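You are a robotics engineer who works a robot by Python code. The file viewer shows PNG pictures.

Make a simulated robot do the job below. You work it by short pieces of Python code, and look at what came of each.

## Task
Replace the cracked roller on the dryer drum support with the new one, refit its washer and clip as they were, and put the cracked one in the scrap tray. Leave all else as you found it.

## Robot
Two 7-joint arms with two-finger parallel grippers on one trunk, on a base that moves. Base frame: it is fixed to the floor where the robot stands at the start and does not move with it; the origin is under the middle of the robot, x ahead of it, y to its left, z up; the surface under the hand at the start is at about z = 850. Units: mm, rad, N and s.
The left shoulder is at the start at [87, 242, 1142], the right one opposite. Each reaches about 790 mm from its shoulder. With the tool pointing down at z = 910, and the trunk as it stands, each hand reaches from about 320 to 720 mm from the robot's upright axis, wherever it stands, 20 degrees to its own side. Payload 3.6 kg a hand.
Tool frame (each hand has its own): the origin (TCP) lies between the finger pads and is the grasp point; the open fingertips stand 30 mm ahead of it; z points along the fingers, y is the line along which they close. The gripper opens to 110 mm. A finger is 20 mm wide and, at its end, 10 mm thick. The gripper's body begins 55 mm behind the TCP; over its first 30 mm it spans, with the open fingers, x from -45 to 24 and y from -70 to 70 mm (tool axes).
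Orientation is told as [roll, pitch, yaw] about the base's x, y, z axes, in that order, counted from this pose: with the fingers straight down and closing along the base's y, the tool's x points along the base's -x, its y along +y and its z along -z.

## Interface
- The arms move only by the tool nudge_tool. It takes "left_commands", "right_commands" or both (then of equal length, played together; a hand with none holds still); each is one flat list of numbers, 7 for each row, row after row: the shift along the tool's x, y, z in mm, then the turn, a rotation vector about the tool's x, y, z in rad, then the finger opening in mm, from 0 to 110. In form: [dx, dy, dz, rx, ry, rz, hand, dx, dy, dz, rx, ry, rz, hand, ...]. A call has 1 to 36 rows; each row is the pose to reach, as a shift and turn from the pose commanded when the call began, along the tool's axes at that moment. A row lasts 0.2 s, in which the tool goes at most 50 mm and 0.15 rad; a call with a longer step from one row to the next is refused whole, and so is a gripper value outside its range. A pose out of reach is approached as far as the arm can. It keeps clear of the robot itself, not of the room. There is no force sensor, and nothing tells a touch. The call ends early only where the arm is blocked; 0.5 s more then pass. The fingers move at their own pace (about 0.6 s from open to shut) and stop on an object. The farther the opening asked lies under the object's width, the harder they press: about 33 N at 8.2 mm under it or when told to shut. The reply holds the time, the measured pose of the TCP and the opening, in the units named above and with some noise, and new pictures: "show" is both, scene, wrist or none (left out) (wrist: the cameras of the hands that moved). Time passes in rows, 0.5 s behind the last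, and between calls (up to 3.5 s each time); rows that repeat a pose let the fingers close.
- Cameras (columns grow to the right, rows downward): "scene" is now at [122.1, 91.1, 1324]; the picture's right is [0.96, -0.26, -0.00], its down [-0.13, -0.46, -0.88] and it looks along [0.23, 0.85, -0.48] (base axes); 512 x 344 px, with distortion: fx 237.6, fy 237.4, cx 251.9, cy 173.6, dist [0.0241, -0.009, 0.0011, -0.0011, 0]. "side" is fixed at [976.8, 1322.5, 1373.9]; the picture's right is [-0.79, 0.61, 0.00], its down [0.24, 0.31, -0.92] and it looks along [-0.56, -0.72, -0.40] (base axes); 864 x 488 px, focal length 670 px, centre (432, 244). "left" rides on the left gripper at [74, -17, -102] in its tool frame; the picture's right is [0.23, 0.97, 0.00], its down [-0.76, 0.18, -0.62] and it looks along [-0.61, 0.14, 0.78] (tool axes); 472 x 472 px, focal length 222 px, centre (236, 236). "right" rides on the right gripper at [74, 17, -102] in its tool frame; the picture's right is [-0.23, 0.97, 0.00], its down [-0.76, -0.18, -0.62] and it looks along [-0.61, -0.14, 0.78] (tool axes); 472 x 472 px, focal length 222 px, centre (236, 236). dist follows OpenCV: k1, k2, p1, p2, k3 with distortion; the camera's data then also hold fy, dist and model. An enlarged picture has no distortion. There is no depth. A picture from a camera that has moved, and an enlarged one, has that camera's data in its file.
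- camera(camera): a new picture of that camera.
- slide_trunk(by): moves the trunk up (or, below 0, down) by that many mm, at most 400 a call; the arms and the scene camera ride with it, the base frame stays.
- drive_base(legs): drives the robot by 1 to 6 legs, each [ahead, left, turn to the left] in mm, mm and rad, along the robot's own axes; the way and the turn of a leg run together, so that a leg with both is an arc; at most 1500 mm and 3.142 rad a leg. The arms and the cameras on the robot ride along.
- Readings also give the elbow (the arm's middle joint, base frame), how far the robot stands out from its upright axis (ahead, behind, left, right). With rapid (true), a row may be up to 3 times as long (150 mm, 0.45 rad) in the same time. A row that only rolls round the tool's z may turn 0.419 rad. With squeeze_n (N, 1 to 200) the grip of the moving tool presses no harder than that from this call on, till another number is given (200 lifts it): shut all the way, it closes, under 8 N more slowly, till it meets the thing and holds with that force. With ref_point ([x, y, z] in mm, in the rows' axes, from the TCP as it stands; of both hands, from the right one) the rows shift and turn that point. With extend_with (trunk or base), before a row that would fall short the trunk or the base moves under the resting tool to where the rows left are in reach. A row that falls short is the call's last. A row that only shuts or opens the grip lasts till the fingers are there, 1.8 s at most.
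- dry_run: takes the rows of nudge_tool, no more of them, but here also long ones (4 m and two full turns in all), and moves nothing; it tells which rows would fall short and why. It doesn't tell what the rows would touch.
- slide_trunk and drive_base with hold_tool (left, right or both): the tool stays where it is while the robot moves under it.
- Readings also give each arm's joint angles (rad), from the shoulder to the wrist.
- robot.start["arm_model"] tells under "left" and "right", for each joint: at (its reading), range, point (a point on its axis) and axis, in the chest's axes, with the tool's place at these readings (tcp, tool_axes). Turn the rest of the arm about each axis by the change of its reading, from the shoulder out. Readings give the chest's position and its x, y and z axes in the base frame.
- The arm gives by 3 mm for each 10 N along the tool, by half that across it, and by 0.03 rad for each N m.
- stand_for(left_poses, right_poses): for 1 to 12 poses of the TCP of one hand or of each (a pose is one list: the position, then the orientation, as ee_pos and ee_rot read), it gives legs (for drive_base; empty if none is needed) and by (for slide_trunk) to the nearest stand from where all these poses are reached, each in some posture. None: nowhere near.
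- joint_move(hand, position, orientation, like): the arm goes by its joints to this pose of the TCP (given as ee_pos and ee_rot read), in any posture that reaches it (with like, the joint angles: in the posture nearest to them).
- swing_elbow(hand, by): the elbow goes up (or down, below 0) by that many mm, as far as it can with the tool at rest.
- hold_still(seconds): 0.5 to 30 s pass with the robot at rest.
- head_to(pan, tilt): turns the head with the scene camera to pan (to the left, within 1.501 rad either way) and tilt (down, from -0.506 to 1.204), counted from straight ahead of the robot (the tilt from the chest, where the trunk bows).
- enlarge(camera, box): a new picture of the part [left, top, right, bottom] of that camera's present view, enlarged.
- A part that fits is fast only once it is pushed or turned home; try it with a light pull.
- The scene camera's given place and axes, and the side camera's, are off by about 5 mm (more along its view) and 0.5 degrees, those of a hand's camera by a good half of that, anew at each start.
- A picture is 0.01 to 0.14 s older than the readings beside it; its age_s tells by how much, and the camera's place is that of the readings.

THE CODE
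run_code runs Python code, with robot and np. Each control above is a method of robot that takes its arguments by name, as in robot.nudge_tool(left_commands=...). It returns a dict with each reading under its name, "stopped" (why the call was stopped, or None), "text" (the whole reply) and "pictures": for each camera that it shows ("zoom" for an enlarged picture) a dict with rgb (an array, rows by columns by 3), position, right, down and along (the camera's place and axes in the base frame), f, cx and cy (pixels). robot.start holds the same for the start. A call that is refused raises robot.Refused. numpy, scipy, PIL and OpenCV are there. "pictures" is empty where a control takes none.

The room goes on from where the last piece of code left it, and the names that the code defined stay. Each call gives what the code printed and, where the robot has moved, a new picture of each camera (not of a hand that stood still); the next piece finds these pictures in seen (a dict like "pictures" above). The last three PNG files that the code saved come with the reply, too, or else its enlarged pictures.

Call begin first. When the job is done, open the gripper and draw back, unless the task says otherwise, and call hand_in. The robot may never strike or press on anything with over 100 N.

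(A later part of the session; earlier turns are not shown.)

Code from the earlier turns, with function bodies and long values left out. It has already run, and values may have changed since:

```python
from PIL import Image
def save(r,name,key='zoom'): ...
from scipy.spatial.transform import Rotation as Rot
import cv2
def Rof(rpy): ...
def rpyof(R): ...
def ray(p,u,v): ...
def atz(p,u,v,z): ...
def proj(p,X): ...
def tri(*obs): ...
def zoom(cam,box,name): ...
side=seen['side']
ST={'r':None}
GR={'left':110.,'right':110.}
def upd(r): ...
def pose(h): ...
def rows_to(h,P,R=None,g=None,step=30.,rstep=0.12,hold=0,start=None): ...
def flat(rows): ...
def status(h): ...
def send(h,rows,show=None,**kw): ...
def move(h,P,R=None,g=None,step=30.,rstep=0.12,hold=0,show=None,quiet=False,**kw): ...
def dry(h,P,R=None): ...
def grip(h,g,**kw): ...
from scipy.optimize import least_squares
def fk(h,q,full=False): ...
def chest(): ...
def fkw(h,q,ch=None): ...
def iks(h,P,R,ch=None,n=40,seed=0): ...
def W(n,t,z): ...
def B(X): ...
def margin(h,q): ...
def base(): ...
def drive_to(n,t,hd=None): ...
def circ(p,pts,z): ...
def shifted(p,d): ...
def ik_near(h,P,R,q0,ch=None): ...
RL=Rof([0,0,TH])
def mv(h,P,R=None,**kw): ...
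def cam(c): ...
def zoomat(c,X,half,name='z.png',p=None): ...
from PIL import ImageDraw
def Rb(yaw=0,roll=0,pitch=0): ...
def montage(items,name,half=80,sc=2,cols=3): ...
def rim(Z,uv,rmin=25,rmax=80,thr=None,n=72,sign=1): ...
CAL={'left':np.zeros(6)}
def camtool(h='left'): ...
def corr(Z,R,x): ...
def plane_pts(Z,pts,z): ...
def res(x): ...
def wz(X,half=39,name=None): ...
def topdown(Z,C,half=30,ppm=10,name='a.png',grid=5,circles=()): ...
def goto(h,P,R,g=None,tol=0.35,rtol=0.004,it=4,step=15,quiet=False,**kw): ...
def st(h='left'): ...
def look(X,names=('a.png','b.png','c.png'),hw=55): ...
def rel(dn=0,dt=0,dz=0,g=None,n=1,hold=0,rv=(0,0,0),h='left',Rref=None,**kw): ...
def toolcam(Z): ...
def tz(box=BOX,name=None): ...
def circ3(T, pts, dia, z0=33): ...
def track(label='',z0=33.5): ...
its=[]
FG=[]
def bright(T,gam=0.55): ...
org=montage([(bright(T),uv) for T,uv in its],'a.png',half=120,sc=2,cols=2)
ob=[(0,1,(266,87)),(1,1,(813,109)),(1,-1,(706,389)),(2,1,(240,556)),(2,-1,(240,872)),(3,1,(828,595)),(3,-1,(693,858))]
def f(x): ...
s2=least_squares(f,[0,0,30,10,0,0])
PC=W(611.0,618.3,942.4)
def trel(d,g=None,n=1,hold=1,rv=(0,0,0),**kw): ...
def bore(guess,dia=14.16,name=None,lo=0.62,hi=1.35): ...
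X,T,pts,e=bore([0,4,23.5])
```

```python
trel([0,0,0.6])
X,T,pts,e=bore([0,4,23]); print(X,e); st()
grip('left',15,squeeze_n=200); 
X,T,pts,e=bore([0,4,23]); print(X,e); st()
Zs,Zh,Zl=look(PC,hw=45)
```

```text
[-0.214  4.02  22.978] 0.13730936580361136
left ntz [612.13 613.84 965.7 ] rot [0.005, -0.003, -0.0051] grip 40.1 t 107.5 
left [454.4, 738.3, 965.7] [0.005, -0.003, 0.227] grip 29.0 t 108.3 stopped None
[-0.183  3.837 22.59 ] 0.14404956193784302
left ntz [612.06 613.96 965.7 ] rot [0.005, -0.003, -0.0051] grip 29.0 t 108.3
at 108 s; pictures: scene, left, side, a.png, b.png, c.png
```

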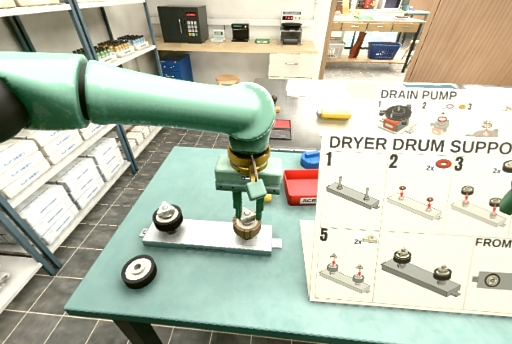

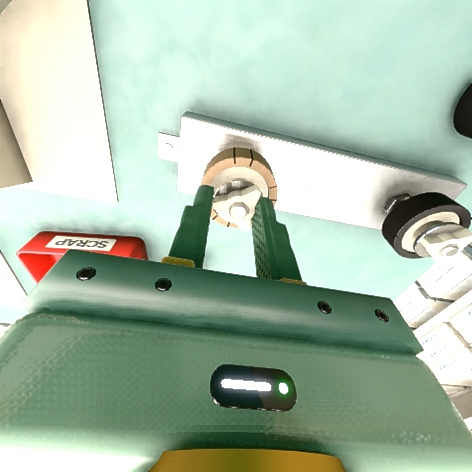

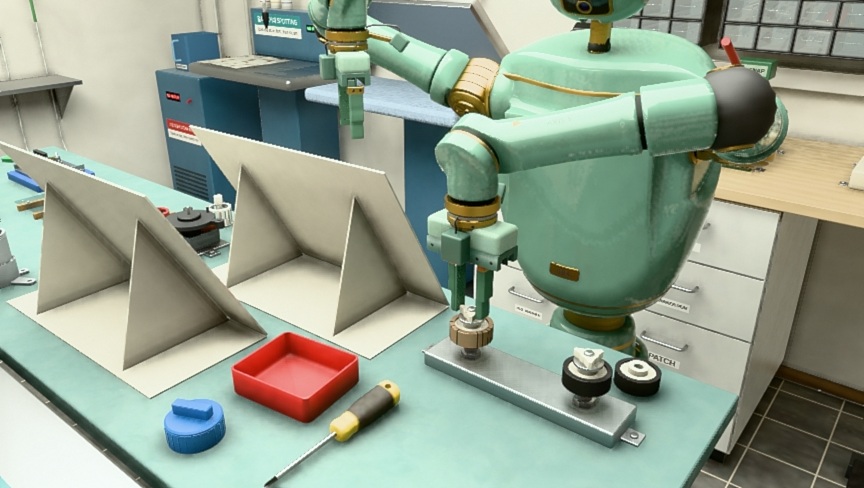

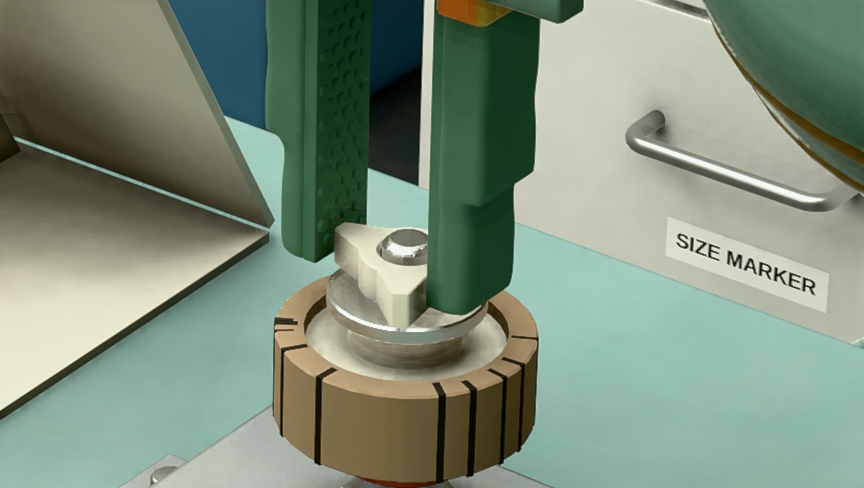

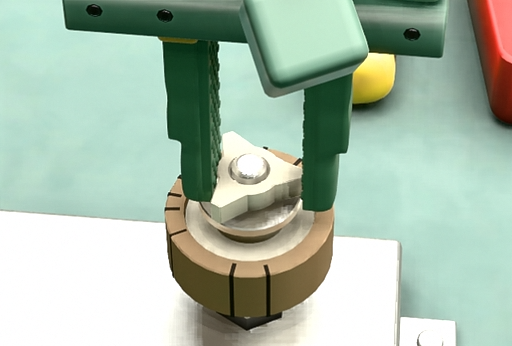

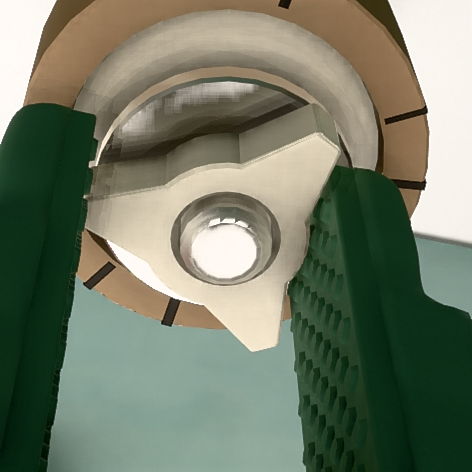

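```python
REF_SIDE=Zs; CLIP_POSE=pose('left'); CLIP_X=X.copy()
SB=(403,274,547,355)
def sz(name=None,box=SB):
    r=robot.enlarge(camera='side',box=list(box))
    if name: save(r,name)
    return r['pictures']['zoom']
def strip(ims,name,box=(260,120,560,420),cols=3,sc=1):
    w,h=box[2]-box[0],box[3]-box[1]; rows=(len(ims)+cols-1)//cols
    M=Image.new('RGB',(cols*w*sc,rows*h*sc))
    for i,Z in enumerate(ims): M.paste(Image.fromarray(np.asarray(Z['rgb']).astype(np.uint8)).crop(box).resize((w*sc,h*sc),Image.BICUBIC),((i%cols)*w*sc,(i//cols)*h*sc))
    M.save(name)
ims=[sz()]; REF0=ims[0]
for k in range(2):
    trel([0,0,-3],n=2)
    X,T,pts,e=bore([0,4,23]); print(X,e); st(); ims.append(sz())
strip(ims,'a.png')
```

```text
[-0.26   3.869 22.748] 0.13445809667697795
left ntz [612.06 613.96 965.7 ] rot [0.005, 0.001, -0.0051] grip 29.0 t 109.0 
[-9.93   6.283 39.872] 0.1924197167110815
left ntz [610.14 614.11 971.7 ] rot [0.005, -0.001, -0.0051] grip 29.0 t 110.0
at 110 s; pictures: scene, left, side, a.png
```

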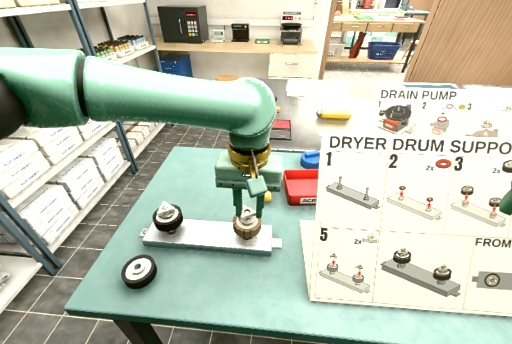

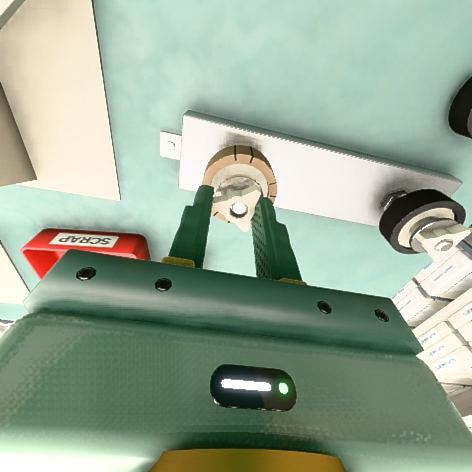

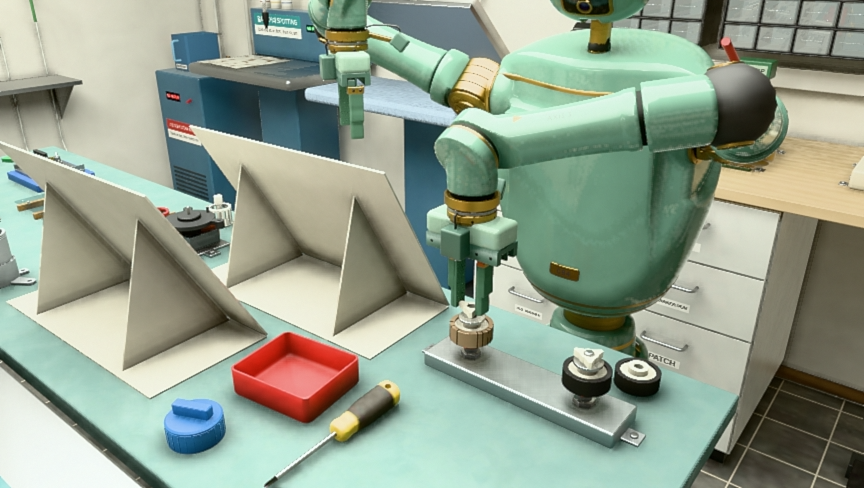

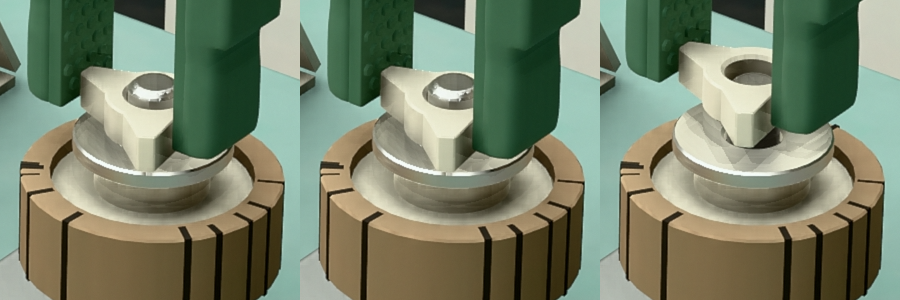

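```python
trel([0,0,-8],n=3)
trel([0,0,-14],n=3)
X,T,pts,e=bore([0,4,23],name='b.png'); print(X,e); st(); sz('a.png')
Zl=wz(PC,50,'c.png')
```

```text
[-4.106  4.293 29.179] 0.7227913014050364
left ntz [610.7  614.29 993.9 ] rot [0.004, -0.002, -0.0051] grip 29.0 t 111.8
at 112 s; pictures: scene, left, side, b.png, a.png, c.png
```

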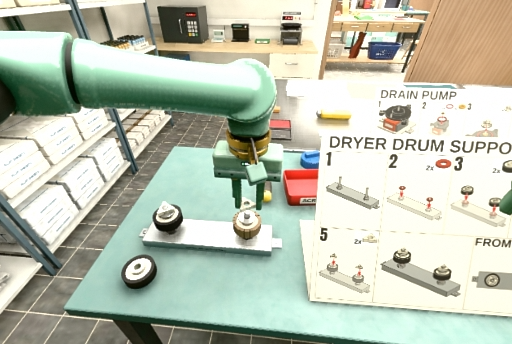

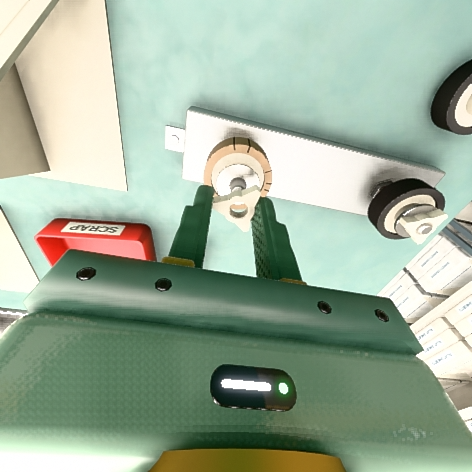

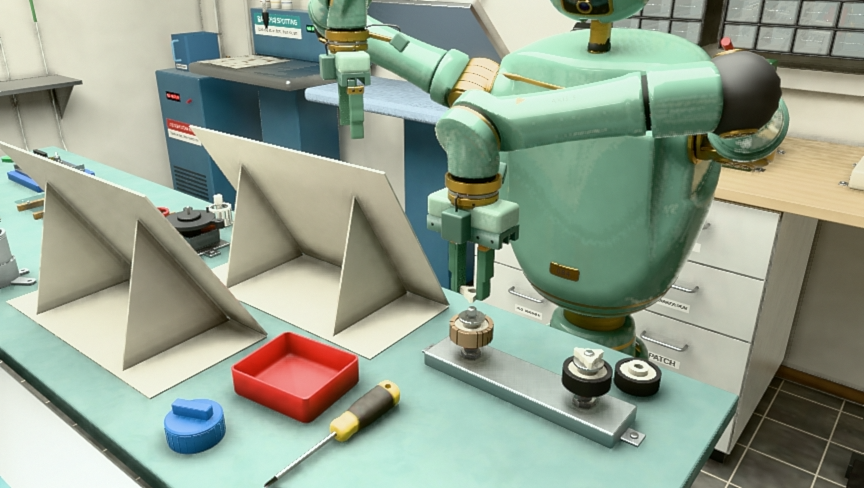

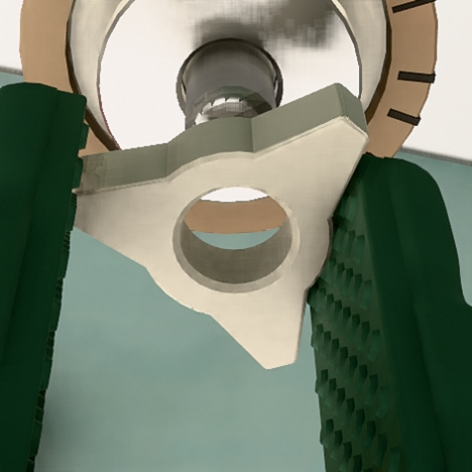

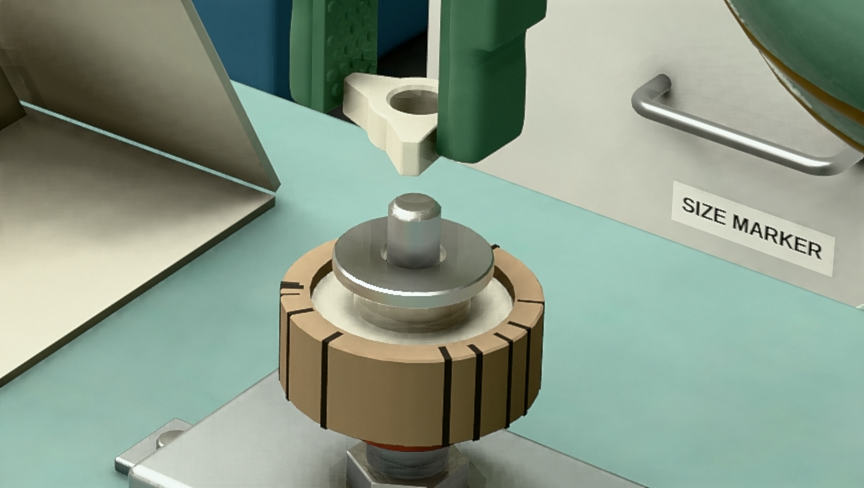

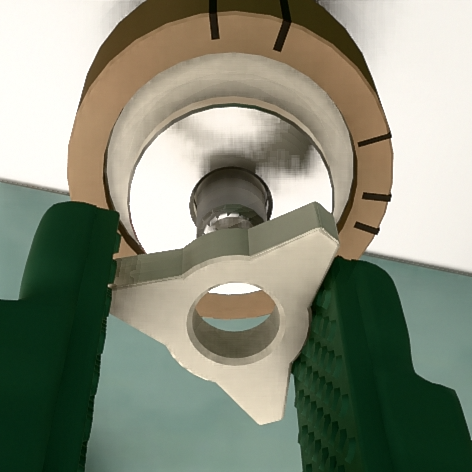

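```python
CLIP_REF=T
mv('left',W(510,635,994),RL,step=20,quiet=True)
mv('left',W(510,635,895),RL,step=20,quiet=True); st()
mv('left',W(510,635,886),RL,step=5,quiet=True); st()
u,v=proj(side,W(510,635,860)); SB2=(int(u-72),int(v-45),int(u+72),int(v+36))
ims=[sz(box=SB2)]
for k in range(5):
    rel(dz=-1.5,hold=1,Rref=RL); st(); ims.append(sz(box=SB2))
strip(ims,'a.png',box=(260,150,560,400))
```

```text
left ntz [509.9  632.56 894.  ] rot [0.004, 0.003, -0.0031] grip 29.0 t 115.0 
left ntz [510.92 638.18 886.4 ] rot [0.004, 0.005, -0.0031] grip 29.0 t 115.7 
left ntz [508.93 637.62 884.1 ] rot [0.004, 0.005, -0.0031] grip 29.0 t 116.2 
left ntz [509.71 637.85 882.5 ] rot [0.004, 0.005, -0.0031] grip 29.0 t 116.7 
left ntz [509.27 638.16 882.6 ] rot [0.006, 0.003, -0.0031] grip 29.0 t 117.4 
left ntz [509.27 638.16 882.6 ] rot [0.002, 0.001, -0.0011] grip 29.0 t 118.2 
left ntz [509.36 638.14 882.6 ] rot [0.002, -0.002, -0.0021] grip 29.0 t 118.6
at 119 s; pictures: scene, left, side, a.png
```

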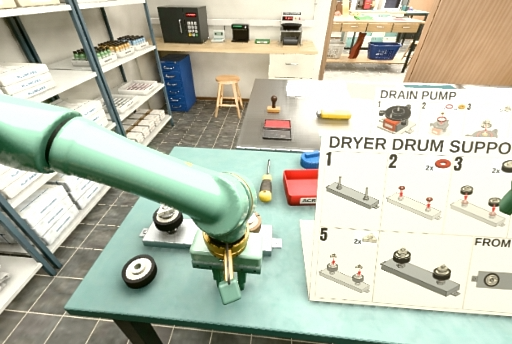

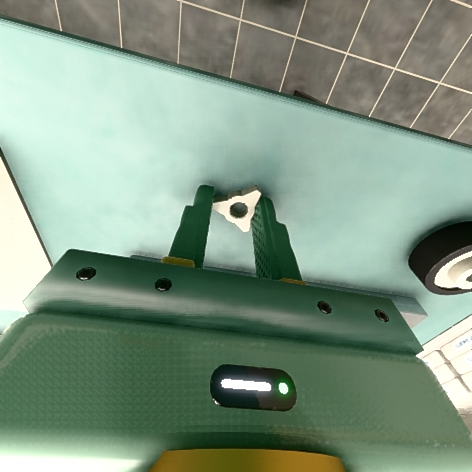

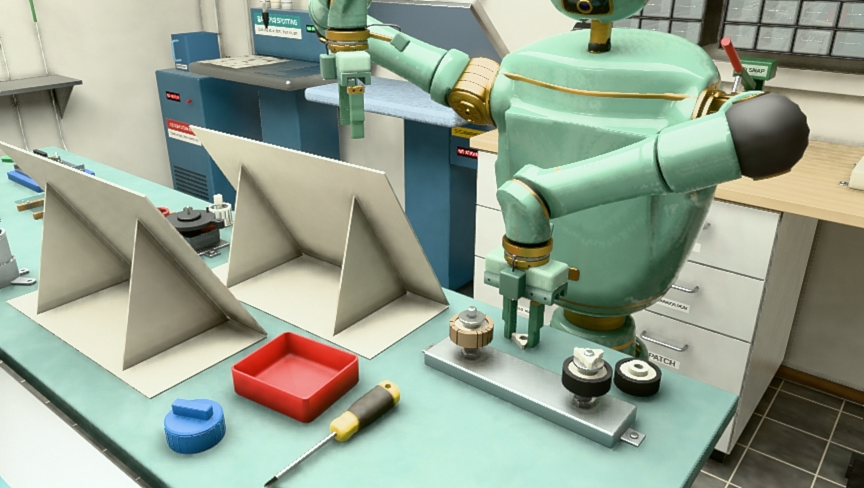

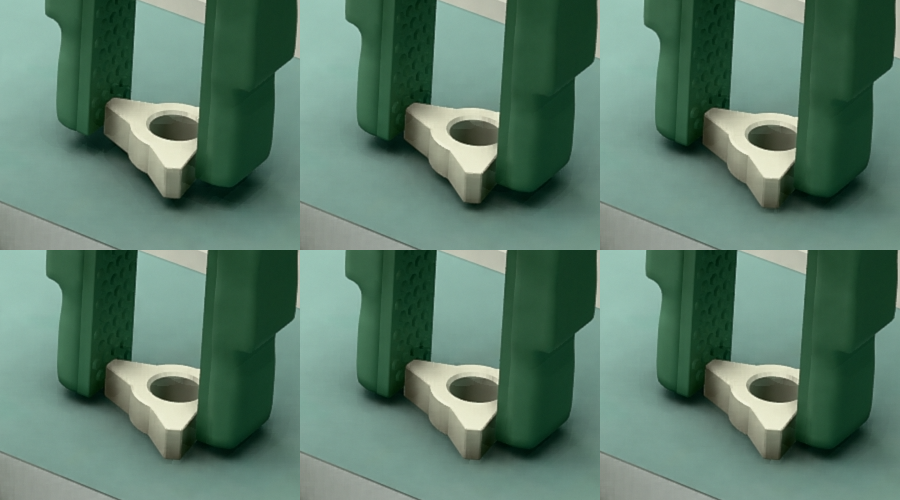

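```python
rel(dz=4,hold=1,Rref=RL); st()
CLIP_REST=pose('left')[0]
rel(g=42,hold=2); st(); sz('a.png',SB2)
mv('left',CLIP_REST+[0,0,25],RL,step=10,quiet=True)
mv('left',CLIP_REST+[0,0,110],RL,step=25,quiet=True)
mv('left',W(611,618.3,990),RL,step=20,g=50,quiet=True)
mv('left',W(611,618.3,975),RL,step=8,quiet=True); st()
T=tz((186,140,286,240),'b.png'); sz('c.png')
```

```text
left ntz [509.11 637.07 883.3 ] rot [-0.001, 0.0, -0.0041] grip 29.0 t 119.1 
left ntz [509.06 637.28 882.8 ] rot [-0.001, 0.0, -0.0041] grip 41.8 t 120.1 
left ntz [609.9  617.87 974.9 ] rot [-0.001, -0.005, 0.0059] grip 50.1 t 124.8
at 125 s; pictures: scene, left, side, a.png, b.png, c.png
```

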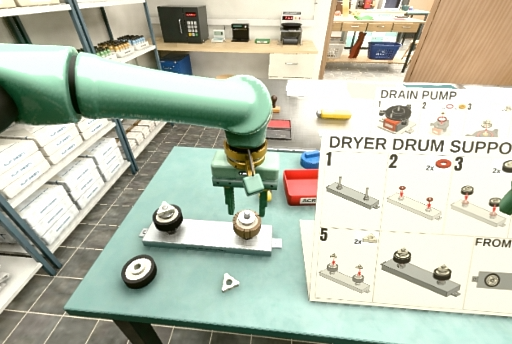

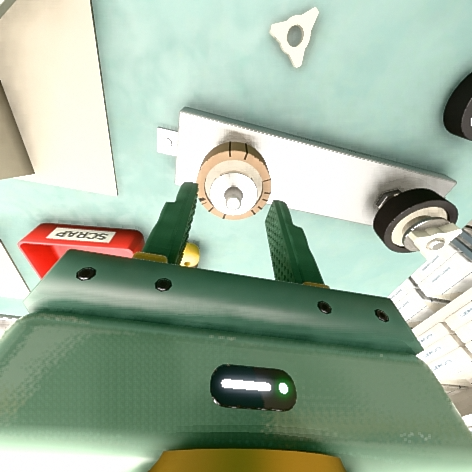

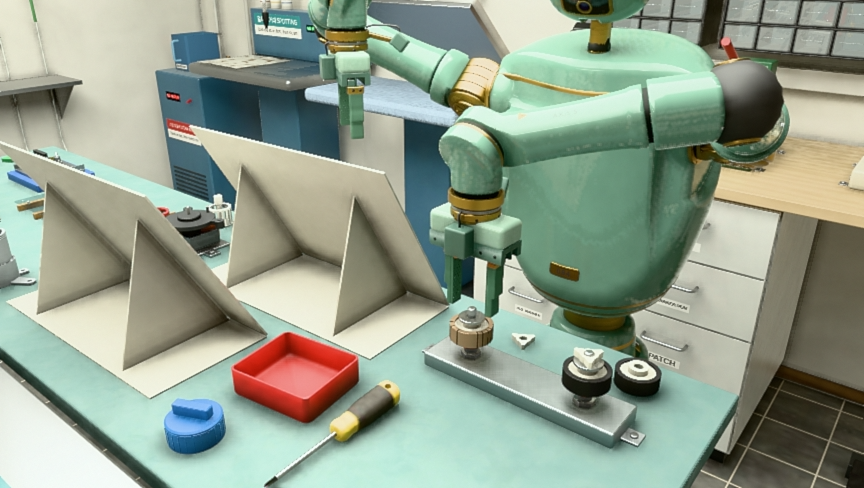

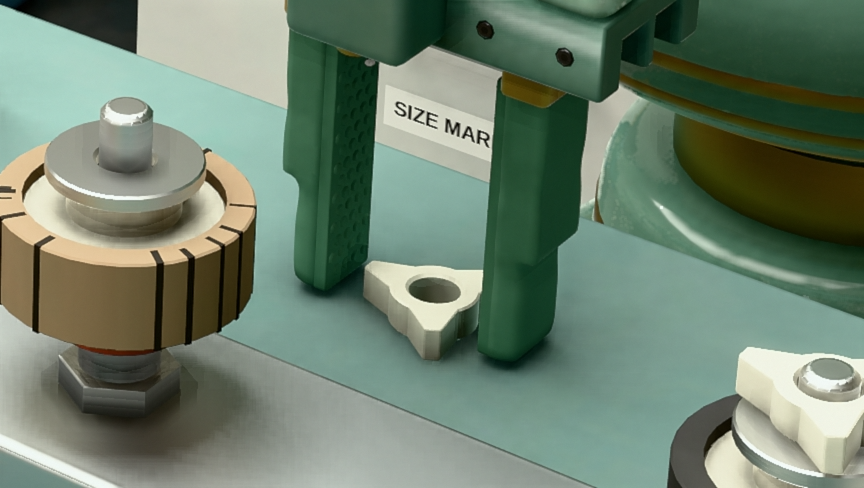

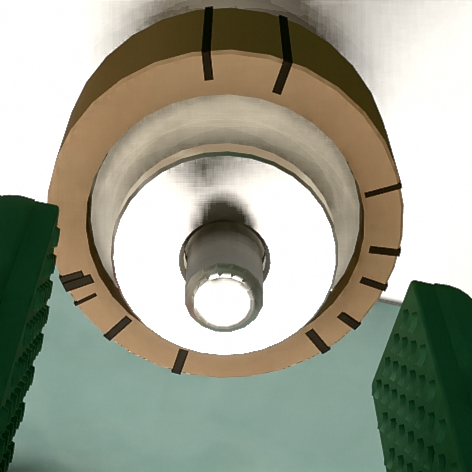

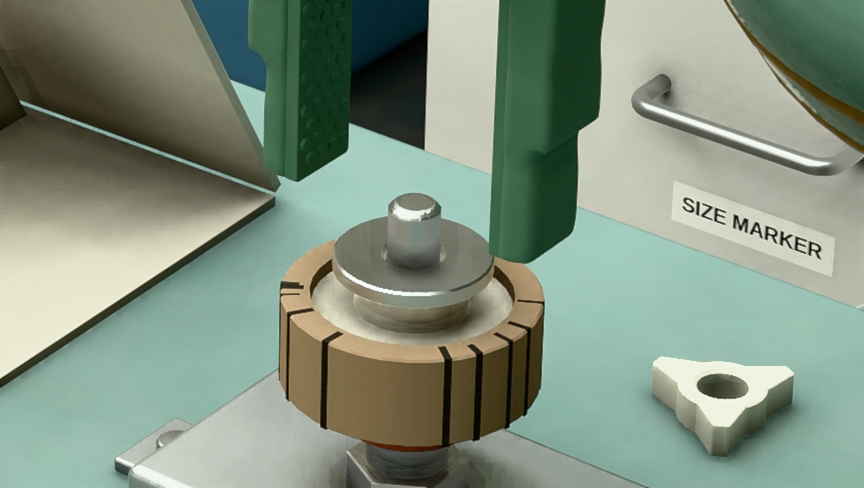

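```python
def edgefit(T,C,dia,band=1.2,sign=0,n=90,arc=None,it=3,keepq=75):
    # C centre guess in the camera's frame (tool or base), circle square to z; returns centre, dia on plane C[2]
    g=cv2.GaussianBlur(np.asarray(T['rgb']).astype(np.float32),(0,0),0.7)
    C=np.array(C,float); r=dia/2
    ang=np.linspace(0,2*np.pi,n,endpoint=False)
    if arc is not None:
        ang=np.concatenate([np.radians(np.arange(a,b,3.)) for a,b in arc])
    for k in range(it):
        rr=np.arange(r-band,r+band+1e-6,0.03)
        X=C[None,None,:]+rr[None,:,None]*np.stack([np.cos(ang),np.sin(ang),0*ang],1)[:,None,:]
        d=X-T['position']; z=d@T['along']
        u=T['cx']+T['f']*(d@T['right'])/z-0.5; v=T['cy']+T['f']*(d@T['down'])/z-0.5
        pr=cv2.remap(g,u.astype(np.float32),v.astype(np.float32),cv2.INTER_LINEAR,borderMode=cv2.BORDER_REPLICATE)
        df=pr[:,8:]-pr[:,:-8]
        sc=np.linalg.norm(df,axis=2) if sign==0 else sign*df.mean(2)
        j=sc.argmax(1)+4; Pn=X[np.arange(len(ang)),j][:,:2]; uv=np.c_[u[np.arange(len(ang)),j],v[np.arange(len(ang)),j]]+0.5
        keep=np.ones(len(Pn),bool)
        for m in range(6):
            A=np.c_[2*Pn[keep],np.ones(keep.sum())]; s=np.linalg.lstsq(A,(Pn[keep]**2).sum(1),rcond=None)[0]
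            c=s[:2]; rn=np.sqrt(s[2]+c@c); e=np.abs(np.linalg.norm(Pn-c,axis=1)-rn); keep=e<=max(0.08,np.percentile(e,keepq))
        C[:2]=c; r=rn; band=max(0.5,band*0.6)
    return C,2*r,float(np.median(e)),uv[keep]
def overlay(T,name,circles=(),pts=None,sc=1,gam=1):
    a=np.asarray(T['rgb'])/255.
    I=Image.fromarray((255*a**gam).astype(np.uint8)); I=I.resize((I.width*sc,I.height*sc),Image.BICUBIC); D=ImageDraw.Draw(I)
    for C,dia,col in circles:
        for a in np.linspace(0,2*np.pi,48,endpoint=False):
            u,v=proj(T,np.array(C)+dia/2*np.array([np.cos(a),np.sin(a),0]))*sc; D.ellipse([u-1,v-1,u+1,v+1],fill=col)
    if pts is not None:
        for u,v in np.array(pts)*sc: D.point([u,v],fill=(255,0,255))
    I.save(name)
zw=974.9-934.4
c,d=circ(T,[(112,258),(228,157),(335,250),(222,354)],zw); print(c,d)
C,d,e,uv=edgefit(T,np.r_[c,zw],d,sign=-1); print(C,d,e)
overlay(T,'a.png',[(C,d,(255,0,0)),(C+[0,0,-10.5],11.8,(0,0,255))],uv,sc=2)
```

```text
[ 0.97  -0.529] 34.21889198651184
[ 0.96  -0.371 40.5  ] 34.32565772981788 0.05141655014291935
at 125 s; pictures: a.png
```

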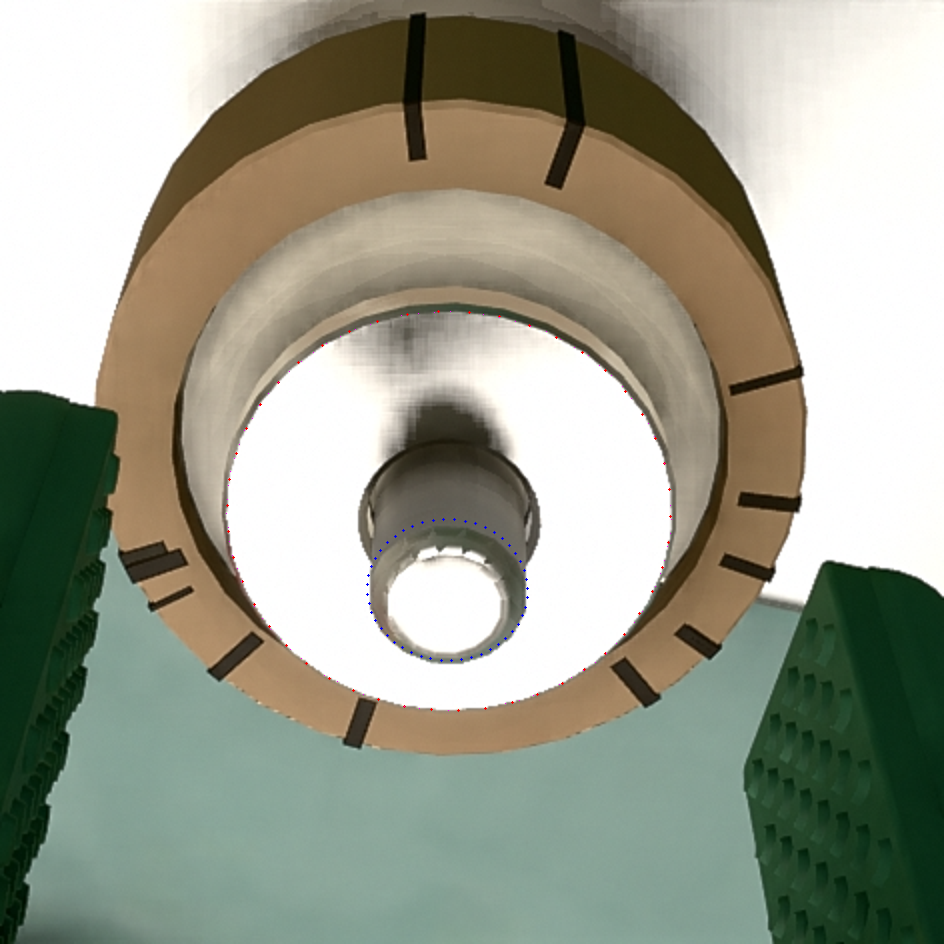

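```python
def washer(guess,name=None,half=50,dia=34.33,arc=None):
    T0=toolcam(dict(f=222.,cx=236.,cy=236.)); u,v=proj(T0,guess)
    T=tz((int(u-half),int(v-half),int(u+half),int(v+half)))
    C,d,e,uv=edgefit(T,guess,dia,band=2.0,sign=-1,arc=arc)
    o=T['position']; X=o+(C-o)*dia/d
    if name: overlay(T,name,[(C,d,(255,0,0))],uv,sc=2)
    return C,X,d,e,T
trel(C-[0,0,31],n=3,g=46)
C,X,d,e,T=washer([0,0,31]); print(C,X,d,e); st()
trel(X-[0,0,27],n=2)
C,X,d,e,T=washer([0,0,27],'b.png'); print(C,X,d,e); st(); sz('a.png')
```

```text
[-0.249  0.61  31.   ] [-0.385  0.639 31.243] 34.26921744819142 0.05205168694395468
left ntz [608.93 617.68 964.8 ] rot [-0.001, -0.005, 0.0059] grip 45.8 t 125.7 
[-0.667 -0.671 27.   ] [-0.391 -0.724 26.525] 34.45325473458762 0.05771536041591041
left ntz [610.05 618.96 960.4 ] rot [-0.001, -0.005, 0.0059] grip 45.8 t 126.6
at 127 s; pictures: scene, left, side, b.png, a.png
```

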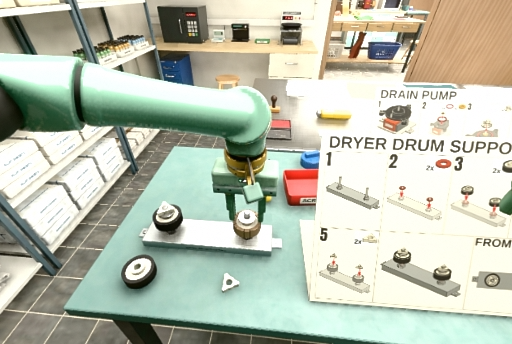

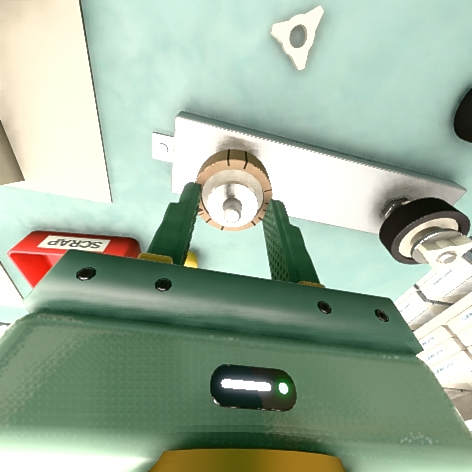

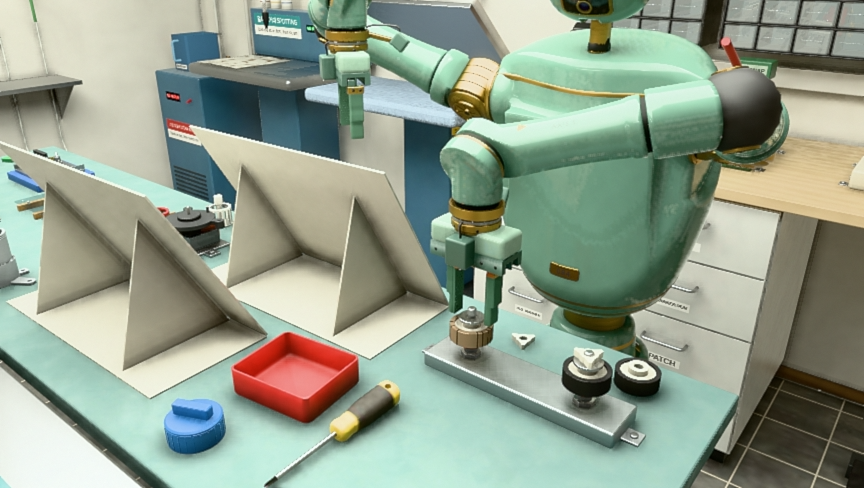

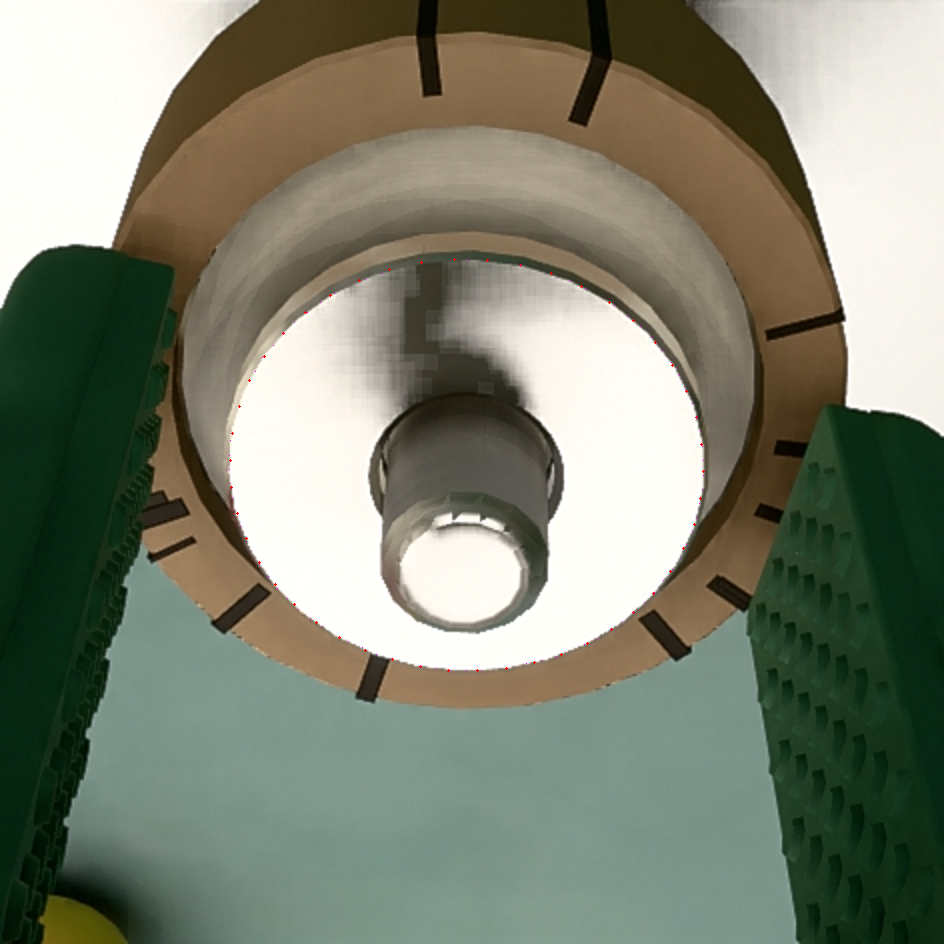

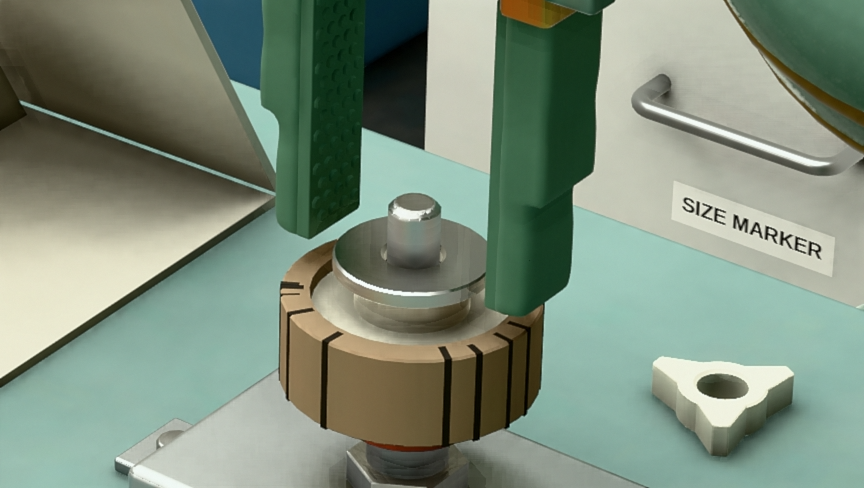

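```python
trel([-0.6,-0.6,1.8],n=1,g=40)
C,X,d,e,T=washer([0.5,0,25]); print(C,X,d,e); st(); ims=[sz()]
grip('left',29); st()
C,X,d,e,T=washer([0.5,0,25],'b.png',arc=[(-60,60),(120,240)]); print(C,X,d,e); ims.append(sz())
strip(ims,'a.png',box=(260,150,560,380),cols=2,sc=2)
```

```text
[ 0.33  0.62 25.  ] [ 0.313  0.623 25.028] 34.322536038773556 0.0420261886115636
left ntz [610.56 617.19 957.8 ] rot [-0.001, -0.003, 0.0059] grip 39.7 t 127.0 
left [452.1, 741.5, 957.8] [-0.001, -0.003, 0.238] grip 34.8 t 128.0 stopped None
left ntz [610.56 617.61 957.8 ] rot [-0.001, -0.003, 0.0059] grip 34.8 t 128.0 
[ 0.262 -0.197 25.   ] [ 0.186 -0.182 25.13 ] 34.296025192822725 0.03311871137177924
at 128 s; pictures: scene, left, side, b.png, a.png
```

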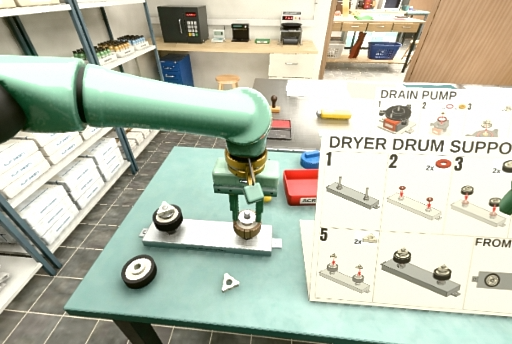

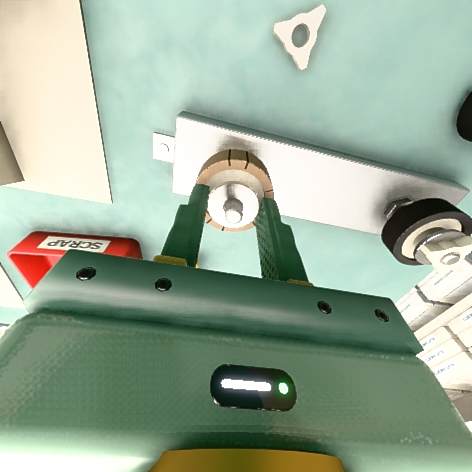

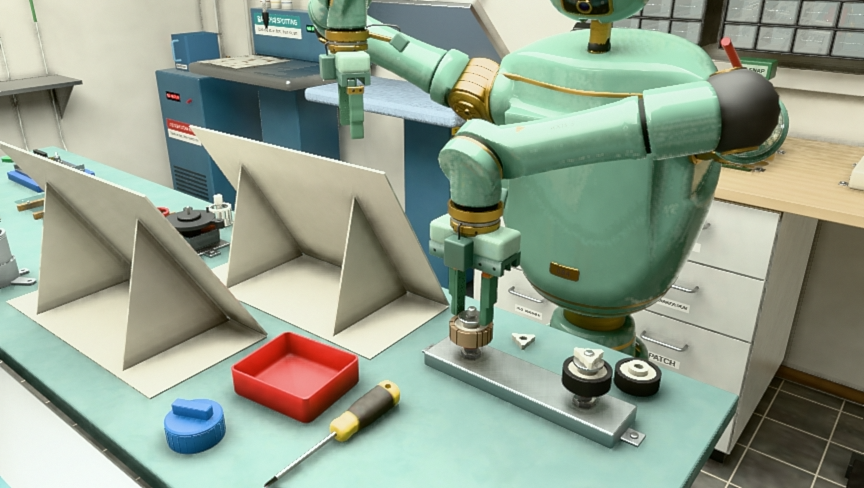

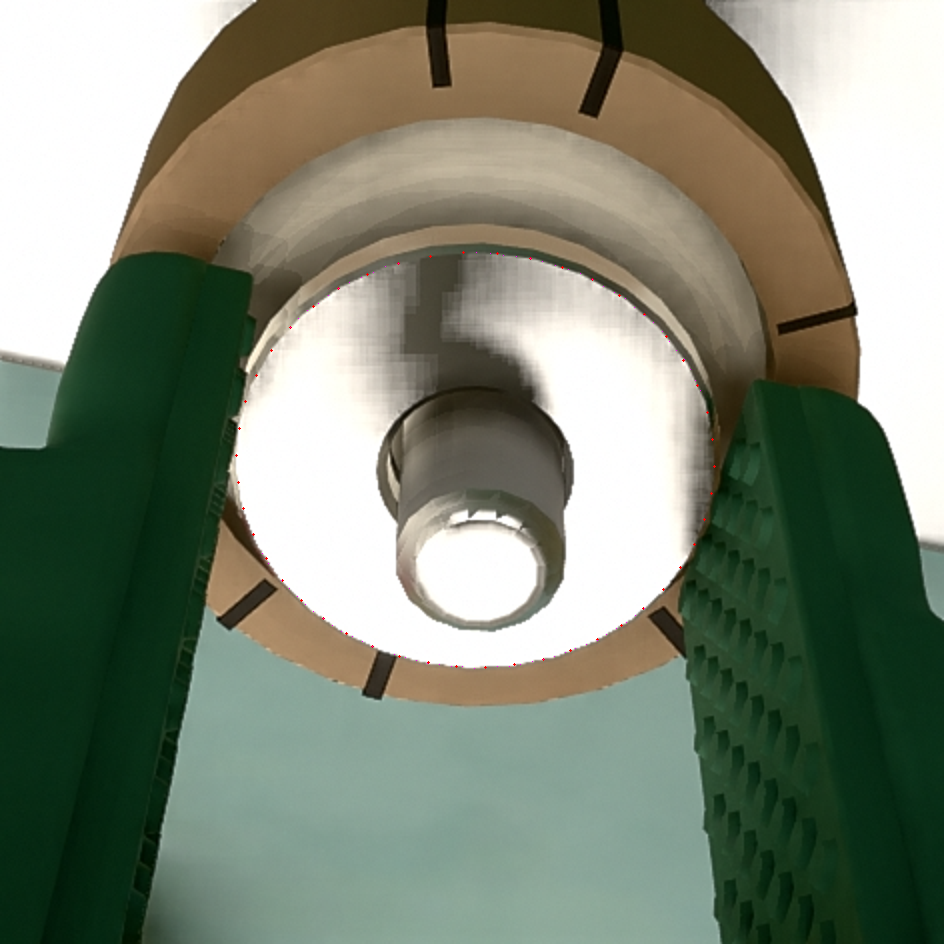

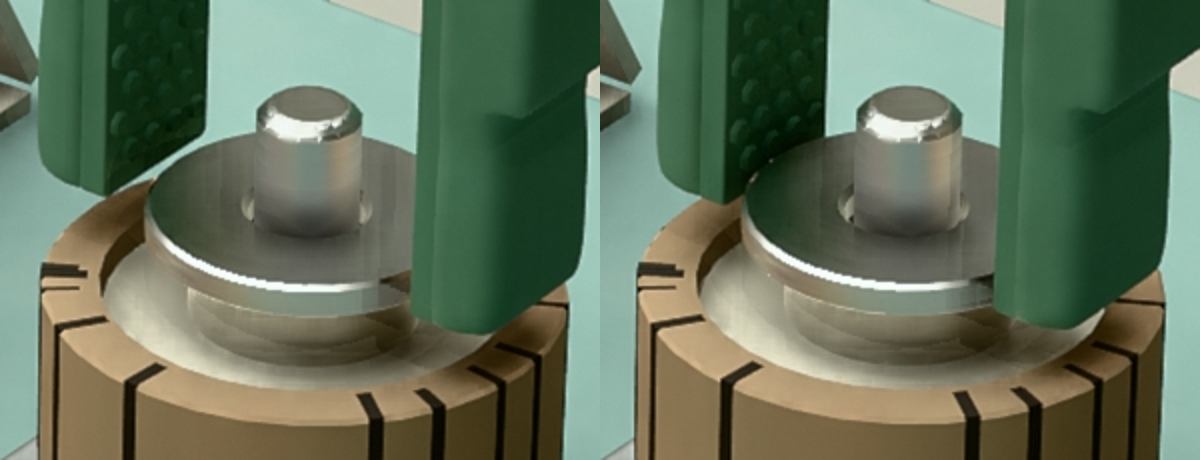

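```python
WASH_POSE=pose('left'); WASH_T=T; WASH_SIDE=ims[-1]
ims=[]
for dz in (5,6,6,13):
    trel([0,0,-dz],n=3); st()
    C,X,d,e,T=washer([0.5,0,25],'b.png',arc=[(-60,60),(120,240)]); print(C,X,d,e); ims.append(sz())
strip(ims,'a.png',box=(260,60,560,380),cols=4)
```

```text
left ntz [610.7  617.37 963.4 ] rot [-0.001, -0.003, 0.0059] grip 34.8 t 128.9 
[ 0.269 -0.182 25.   ] [ 0.177 -0.164 25.158] 34.28851160277993 0.029139481869718153
left ntz [610.27 617.26 969.7 ] rot [0.001, -0.002, 0.0049] grip 34.8 t 129.8 
[ 0.278 -0.194 25.   ] [ 0.153 -0.169 25.214] 34.27399810252498 0.030118353453293167
left ntz [611.12 616.96 975.3 ] rot [0.001, -0.004, 0.0049] grip 34.8 t 130.7 
[ 0.281 -0.184 25.   ] [ 0.155 -0.159 25.216] 34.27337516043677 0.03135654139660993
left ntz [609.98 616.92 989.1 ] rot [0.001, -0.004, 0.0049] grip 34.8 t 131.6 
[ 0.275 -0.194 25.   ] [ 0.147 -0.168 25.219] 34.27268331016943 0.03341400324537602
at 132 s; pictures: scene, left, side, b.png, a.png
```

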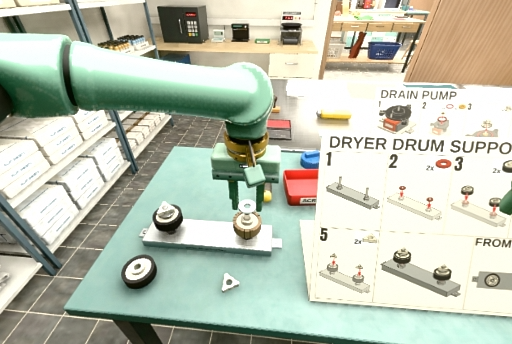

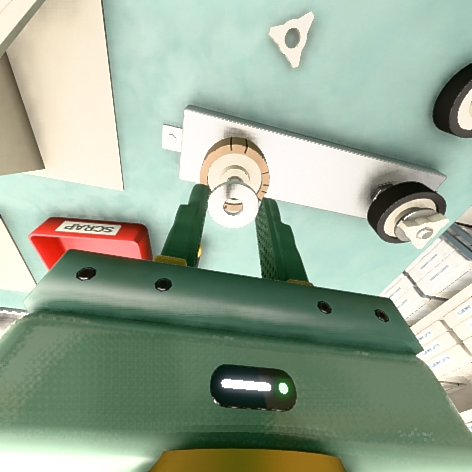

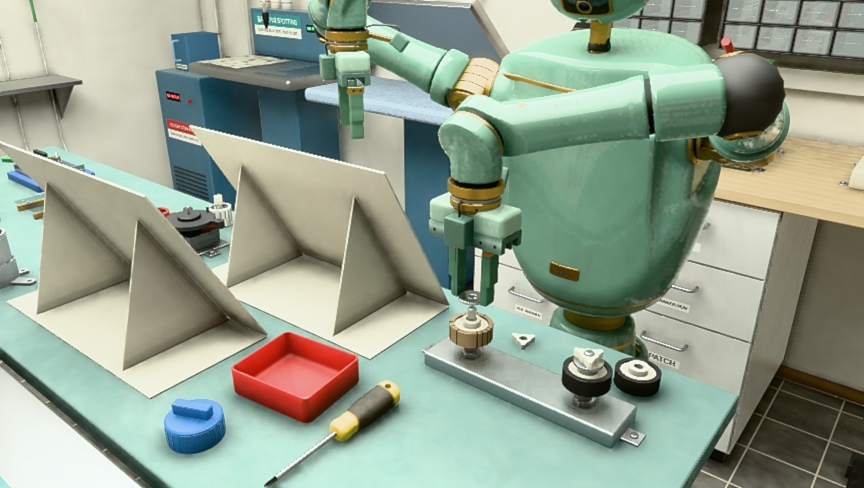

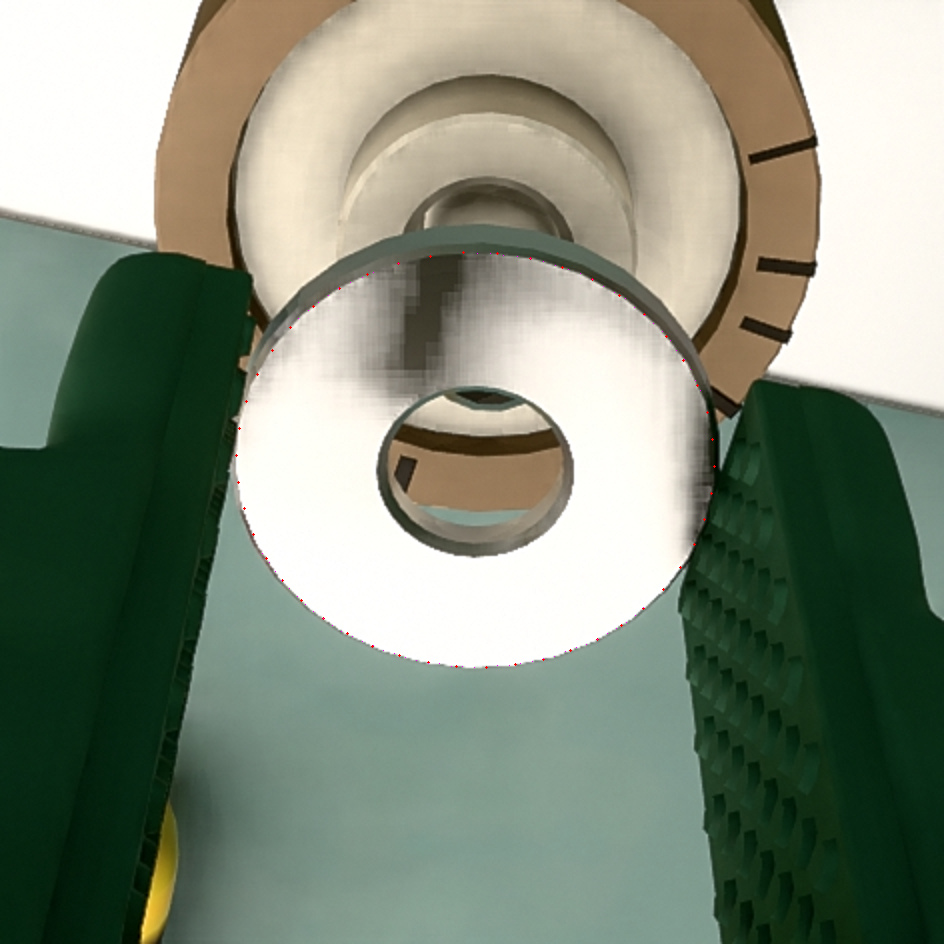

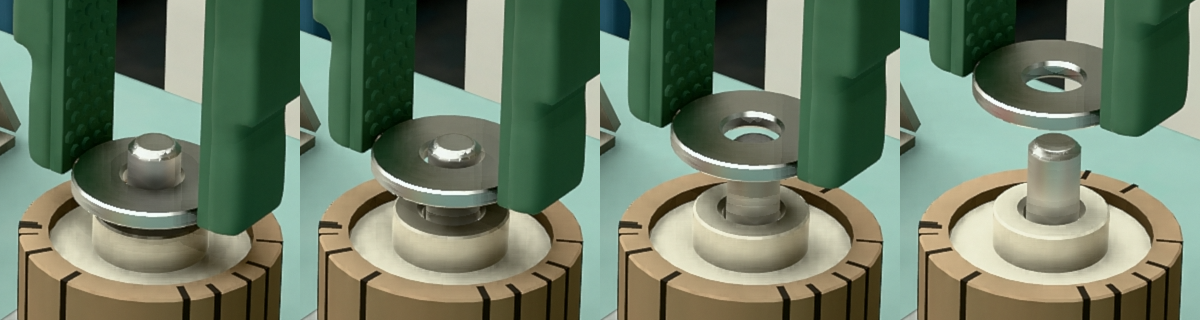

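```python
mv('left',W(510,700,990),RL,step=20,quiet=True)
mv('left',W(510,700,895),RL,step=20,quiet=True); st()
mv('left',W(510,700,884),RL,step=5,quiet=True); st()
u,v=proj(side,W(510,700,860)); SB3=(int(u-72),int(v-45),int(u+72),int(v+36))
ims=[sz(box=SB3)]
for k in range(4):
    rel(dz=-1.5,hold=1,Rref=RL); st(); ims.append(sz(box=SB3))
    C,X,d,e,T=washer([0.5,0,25],arc=[(-60,60),(120,240)]); print(C,X,d,e)
strip(ims,'a.png',box=(260,150,560,400))
```

```text
left ntz [509.09 701.29 893.6 ] rot [0.003, -0.001, 0.0059] grip 34.8 t 135.0 
left ntz [509.82 699.17 884.6 ] rot [0.002, -0.002, -0.0041] grip 34.8 t 135.7 
left ntz [511.94 698.57 883.3 ] rot [0.002, -0.002, -0.0041] grip 34.8 t 136.2 
[ 0.262 -0.197 25.   ] [ 0.179 -0.18  25.143] 34.29247468330599 0.038135685712804346
left ntz [512.45 700.29 882.6 ] rot [0.002, -0.002, -0.0041] grip 34.8 t 136.7 
[ 0.272 -0.197 25.   ] [ 0.183 -0.18  25.151] 34.290333171734616 0.03452617936802049
left ntz [510.29 698.54 880.5 ] rot [0.0, -0.002, -0.0041] grip 34.8 t 137.2 
[ 0.258 -0.191 25.   ] [ 0.158 -0.171 25.171] 34.285228450306924 0.03114608142968045
left ntz [510.29 698.54 880.4 ] rot [0.0, -0.002, -0.0041] grip 34.8 t 137.7 
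[ 0.249 -0.188 25.   ] [ 0.162 -0.171 25.15 ] 34.29074742068471 0.030891558676300335
at 138 s; pictures: scene, left, side, a.png
```

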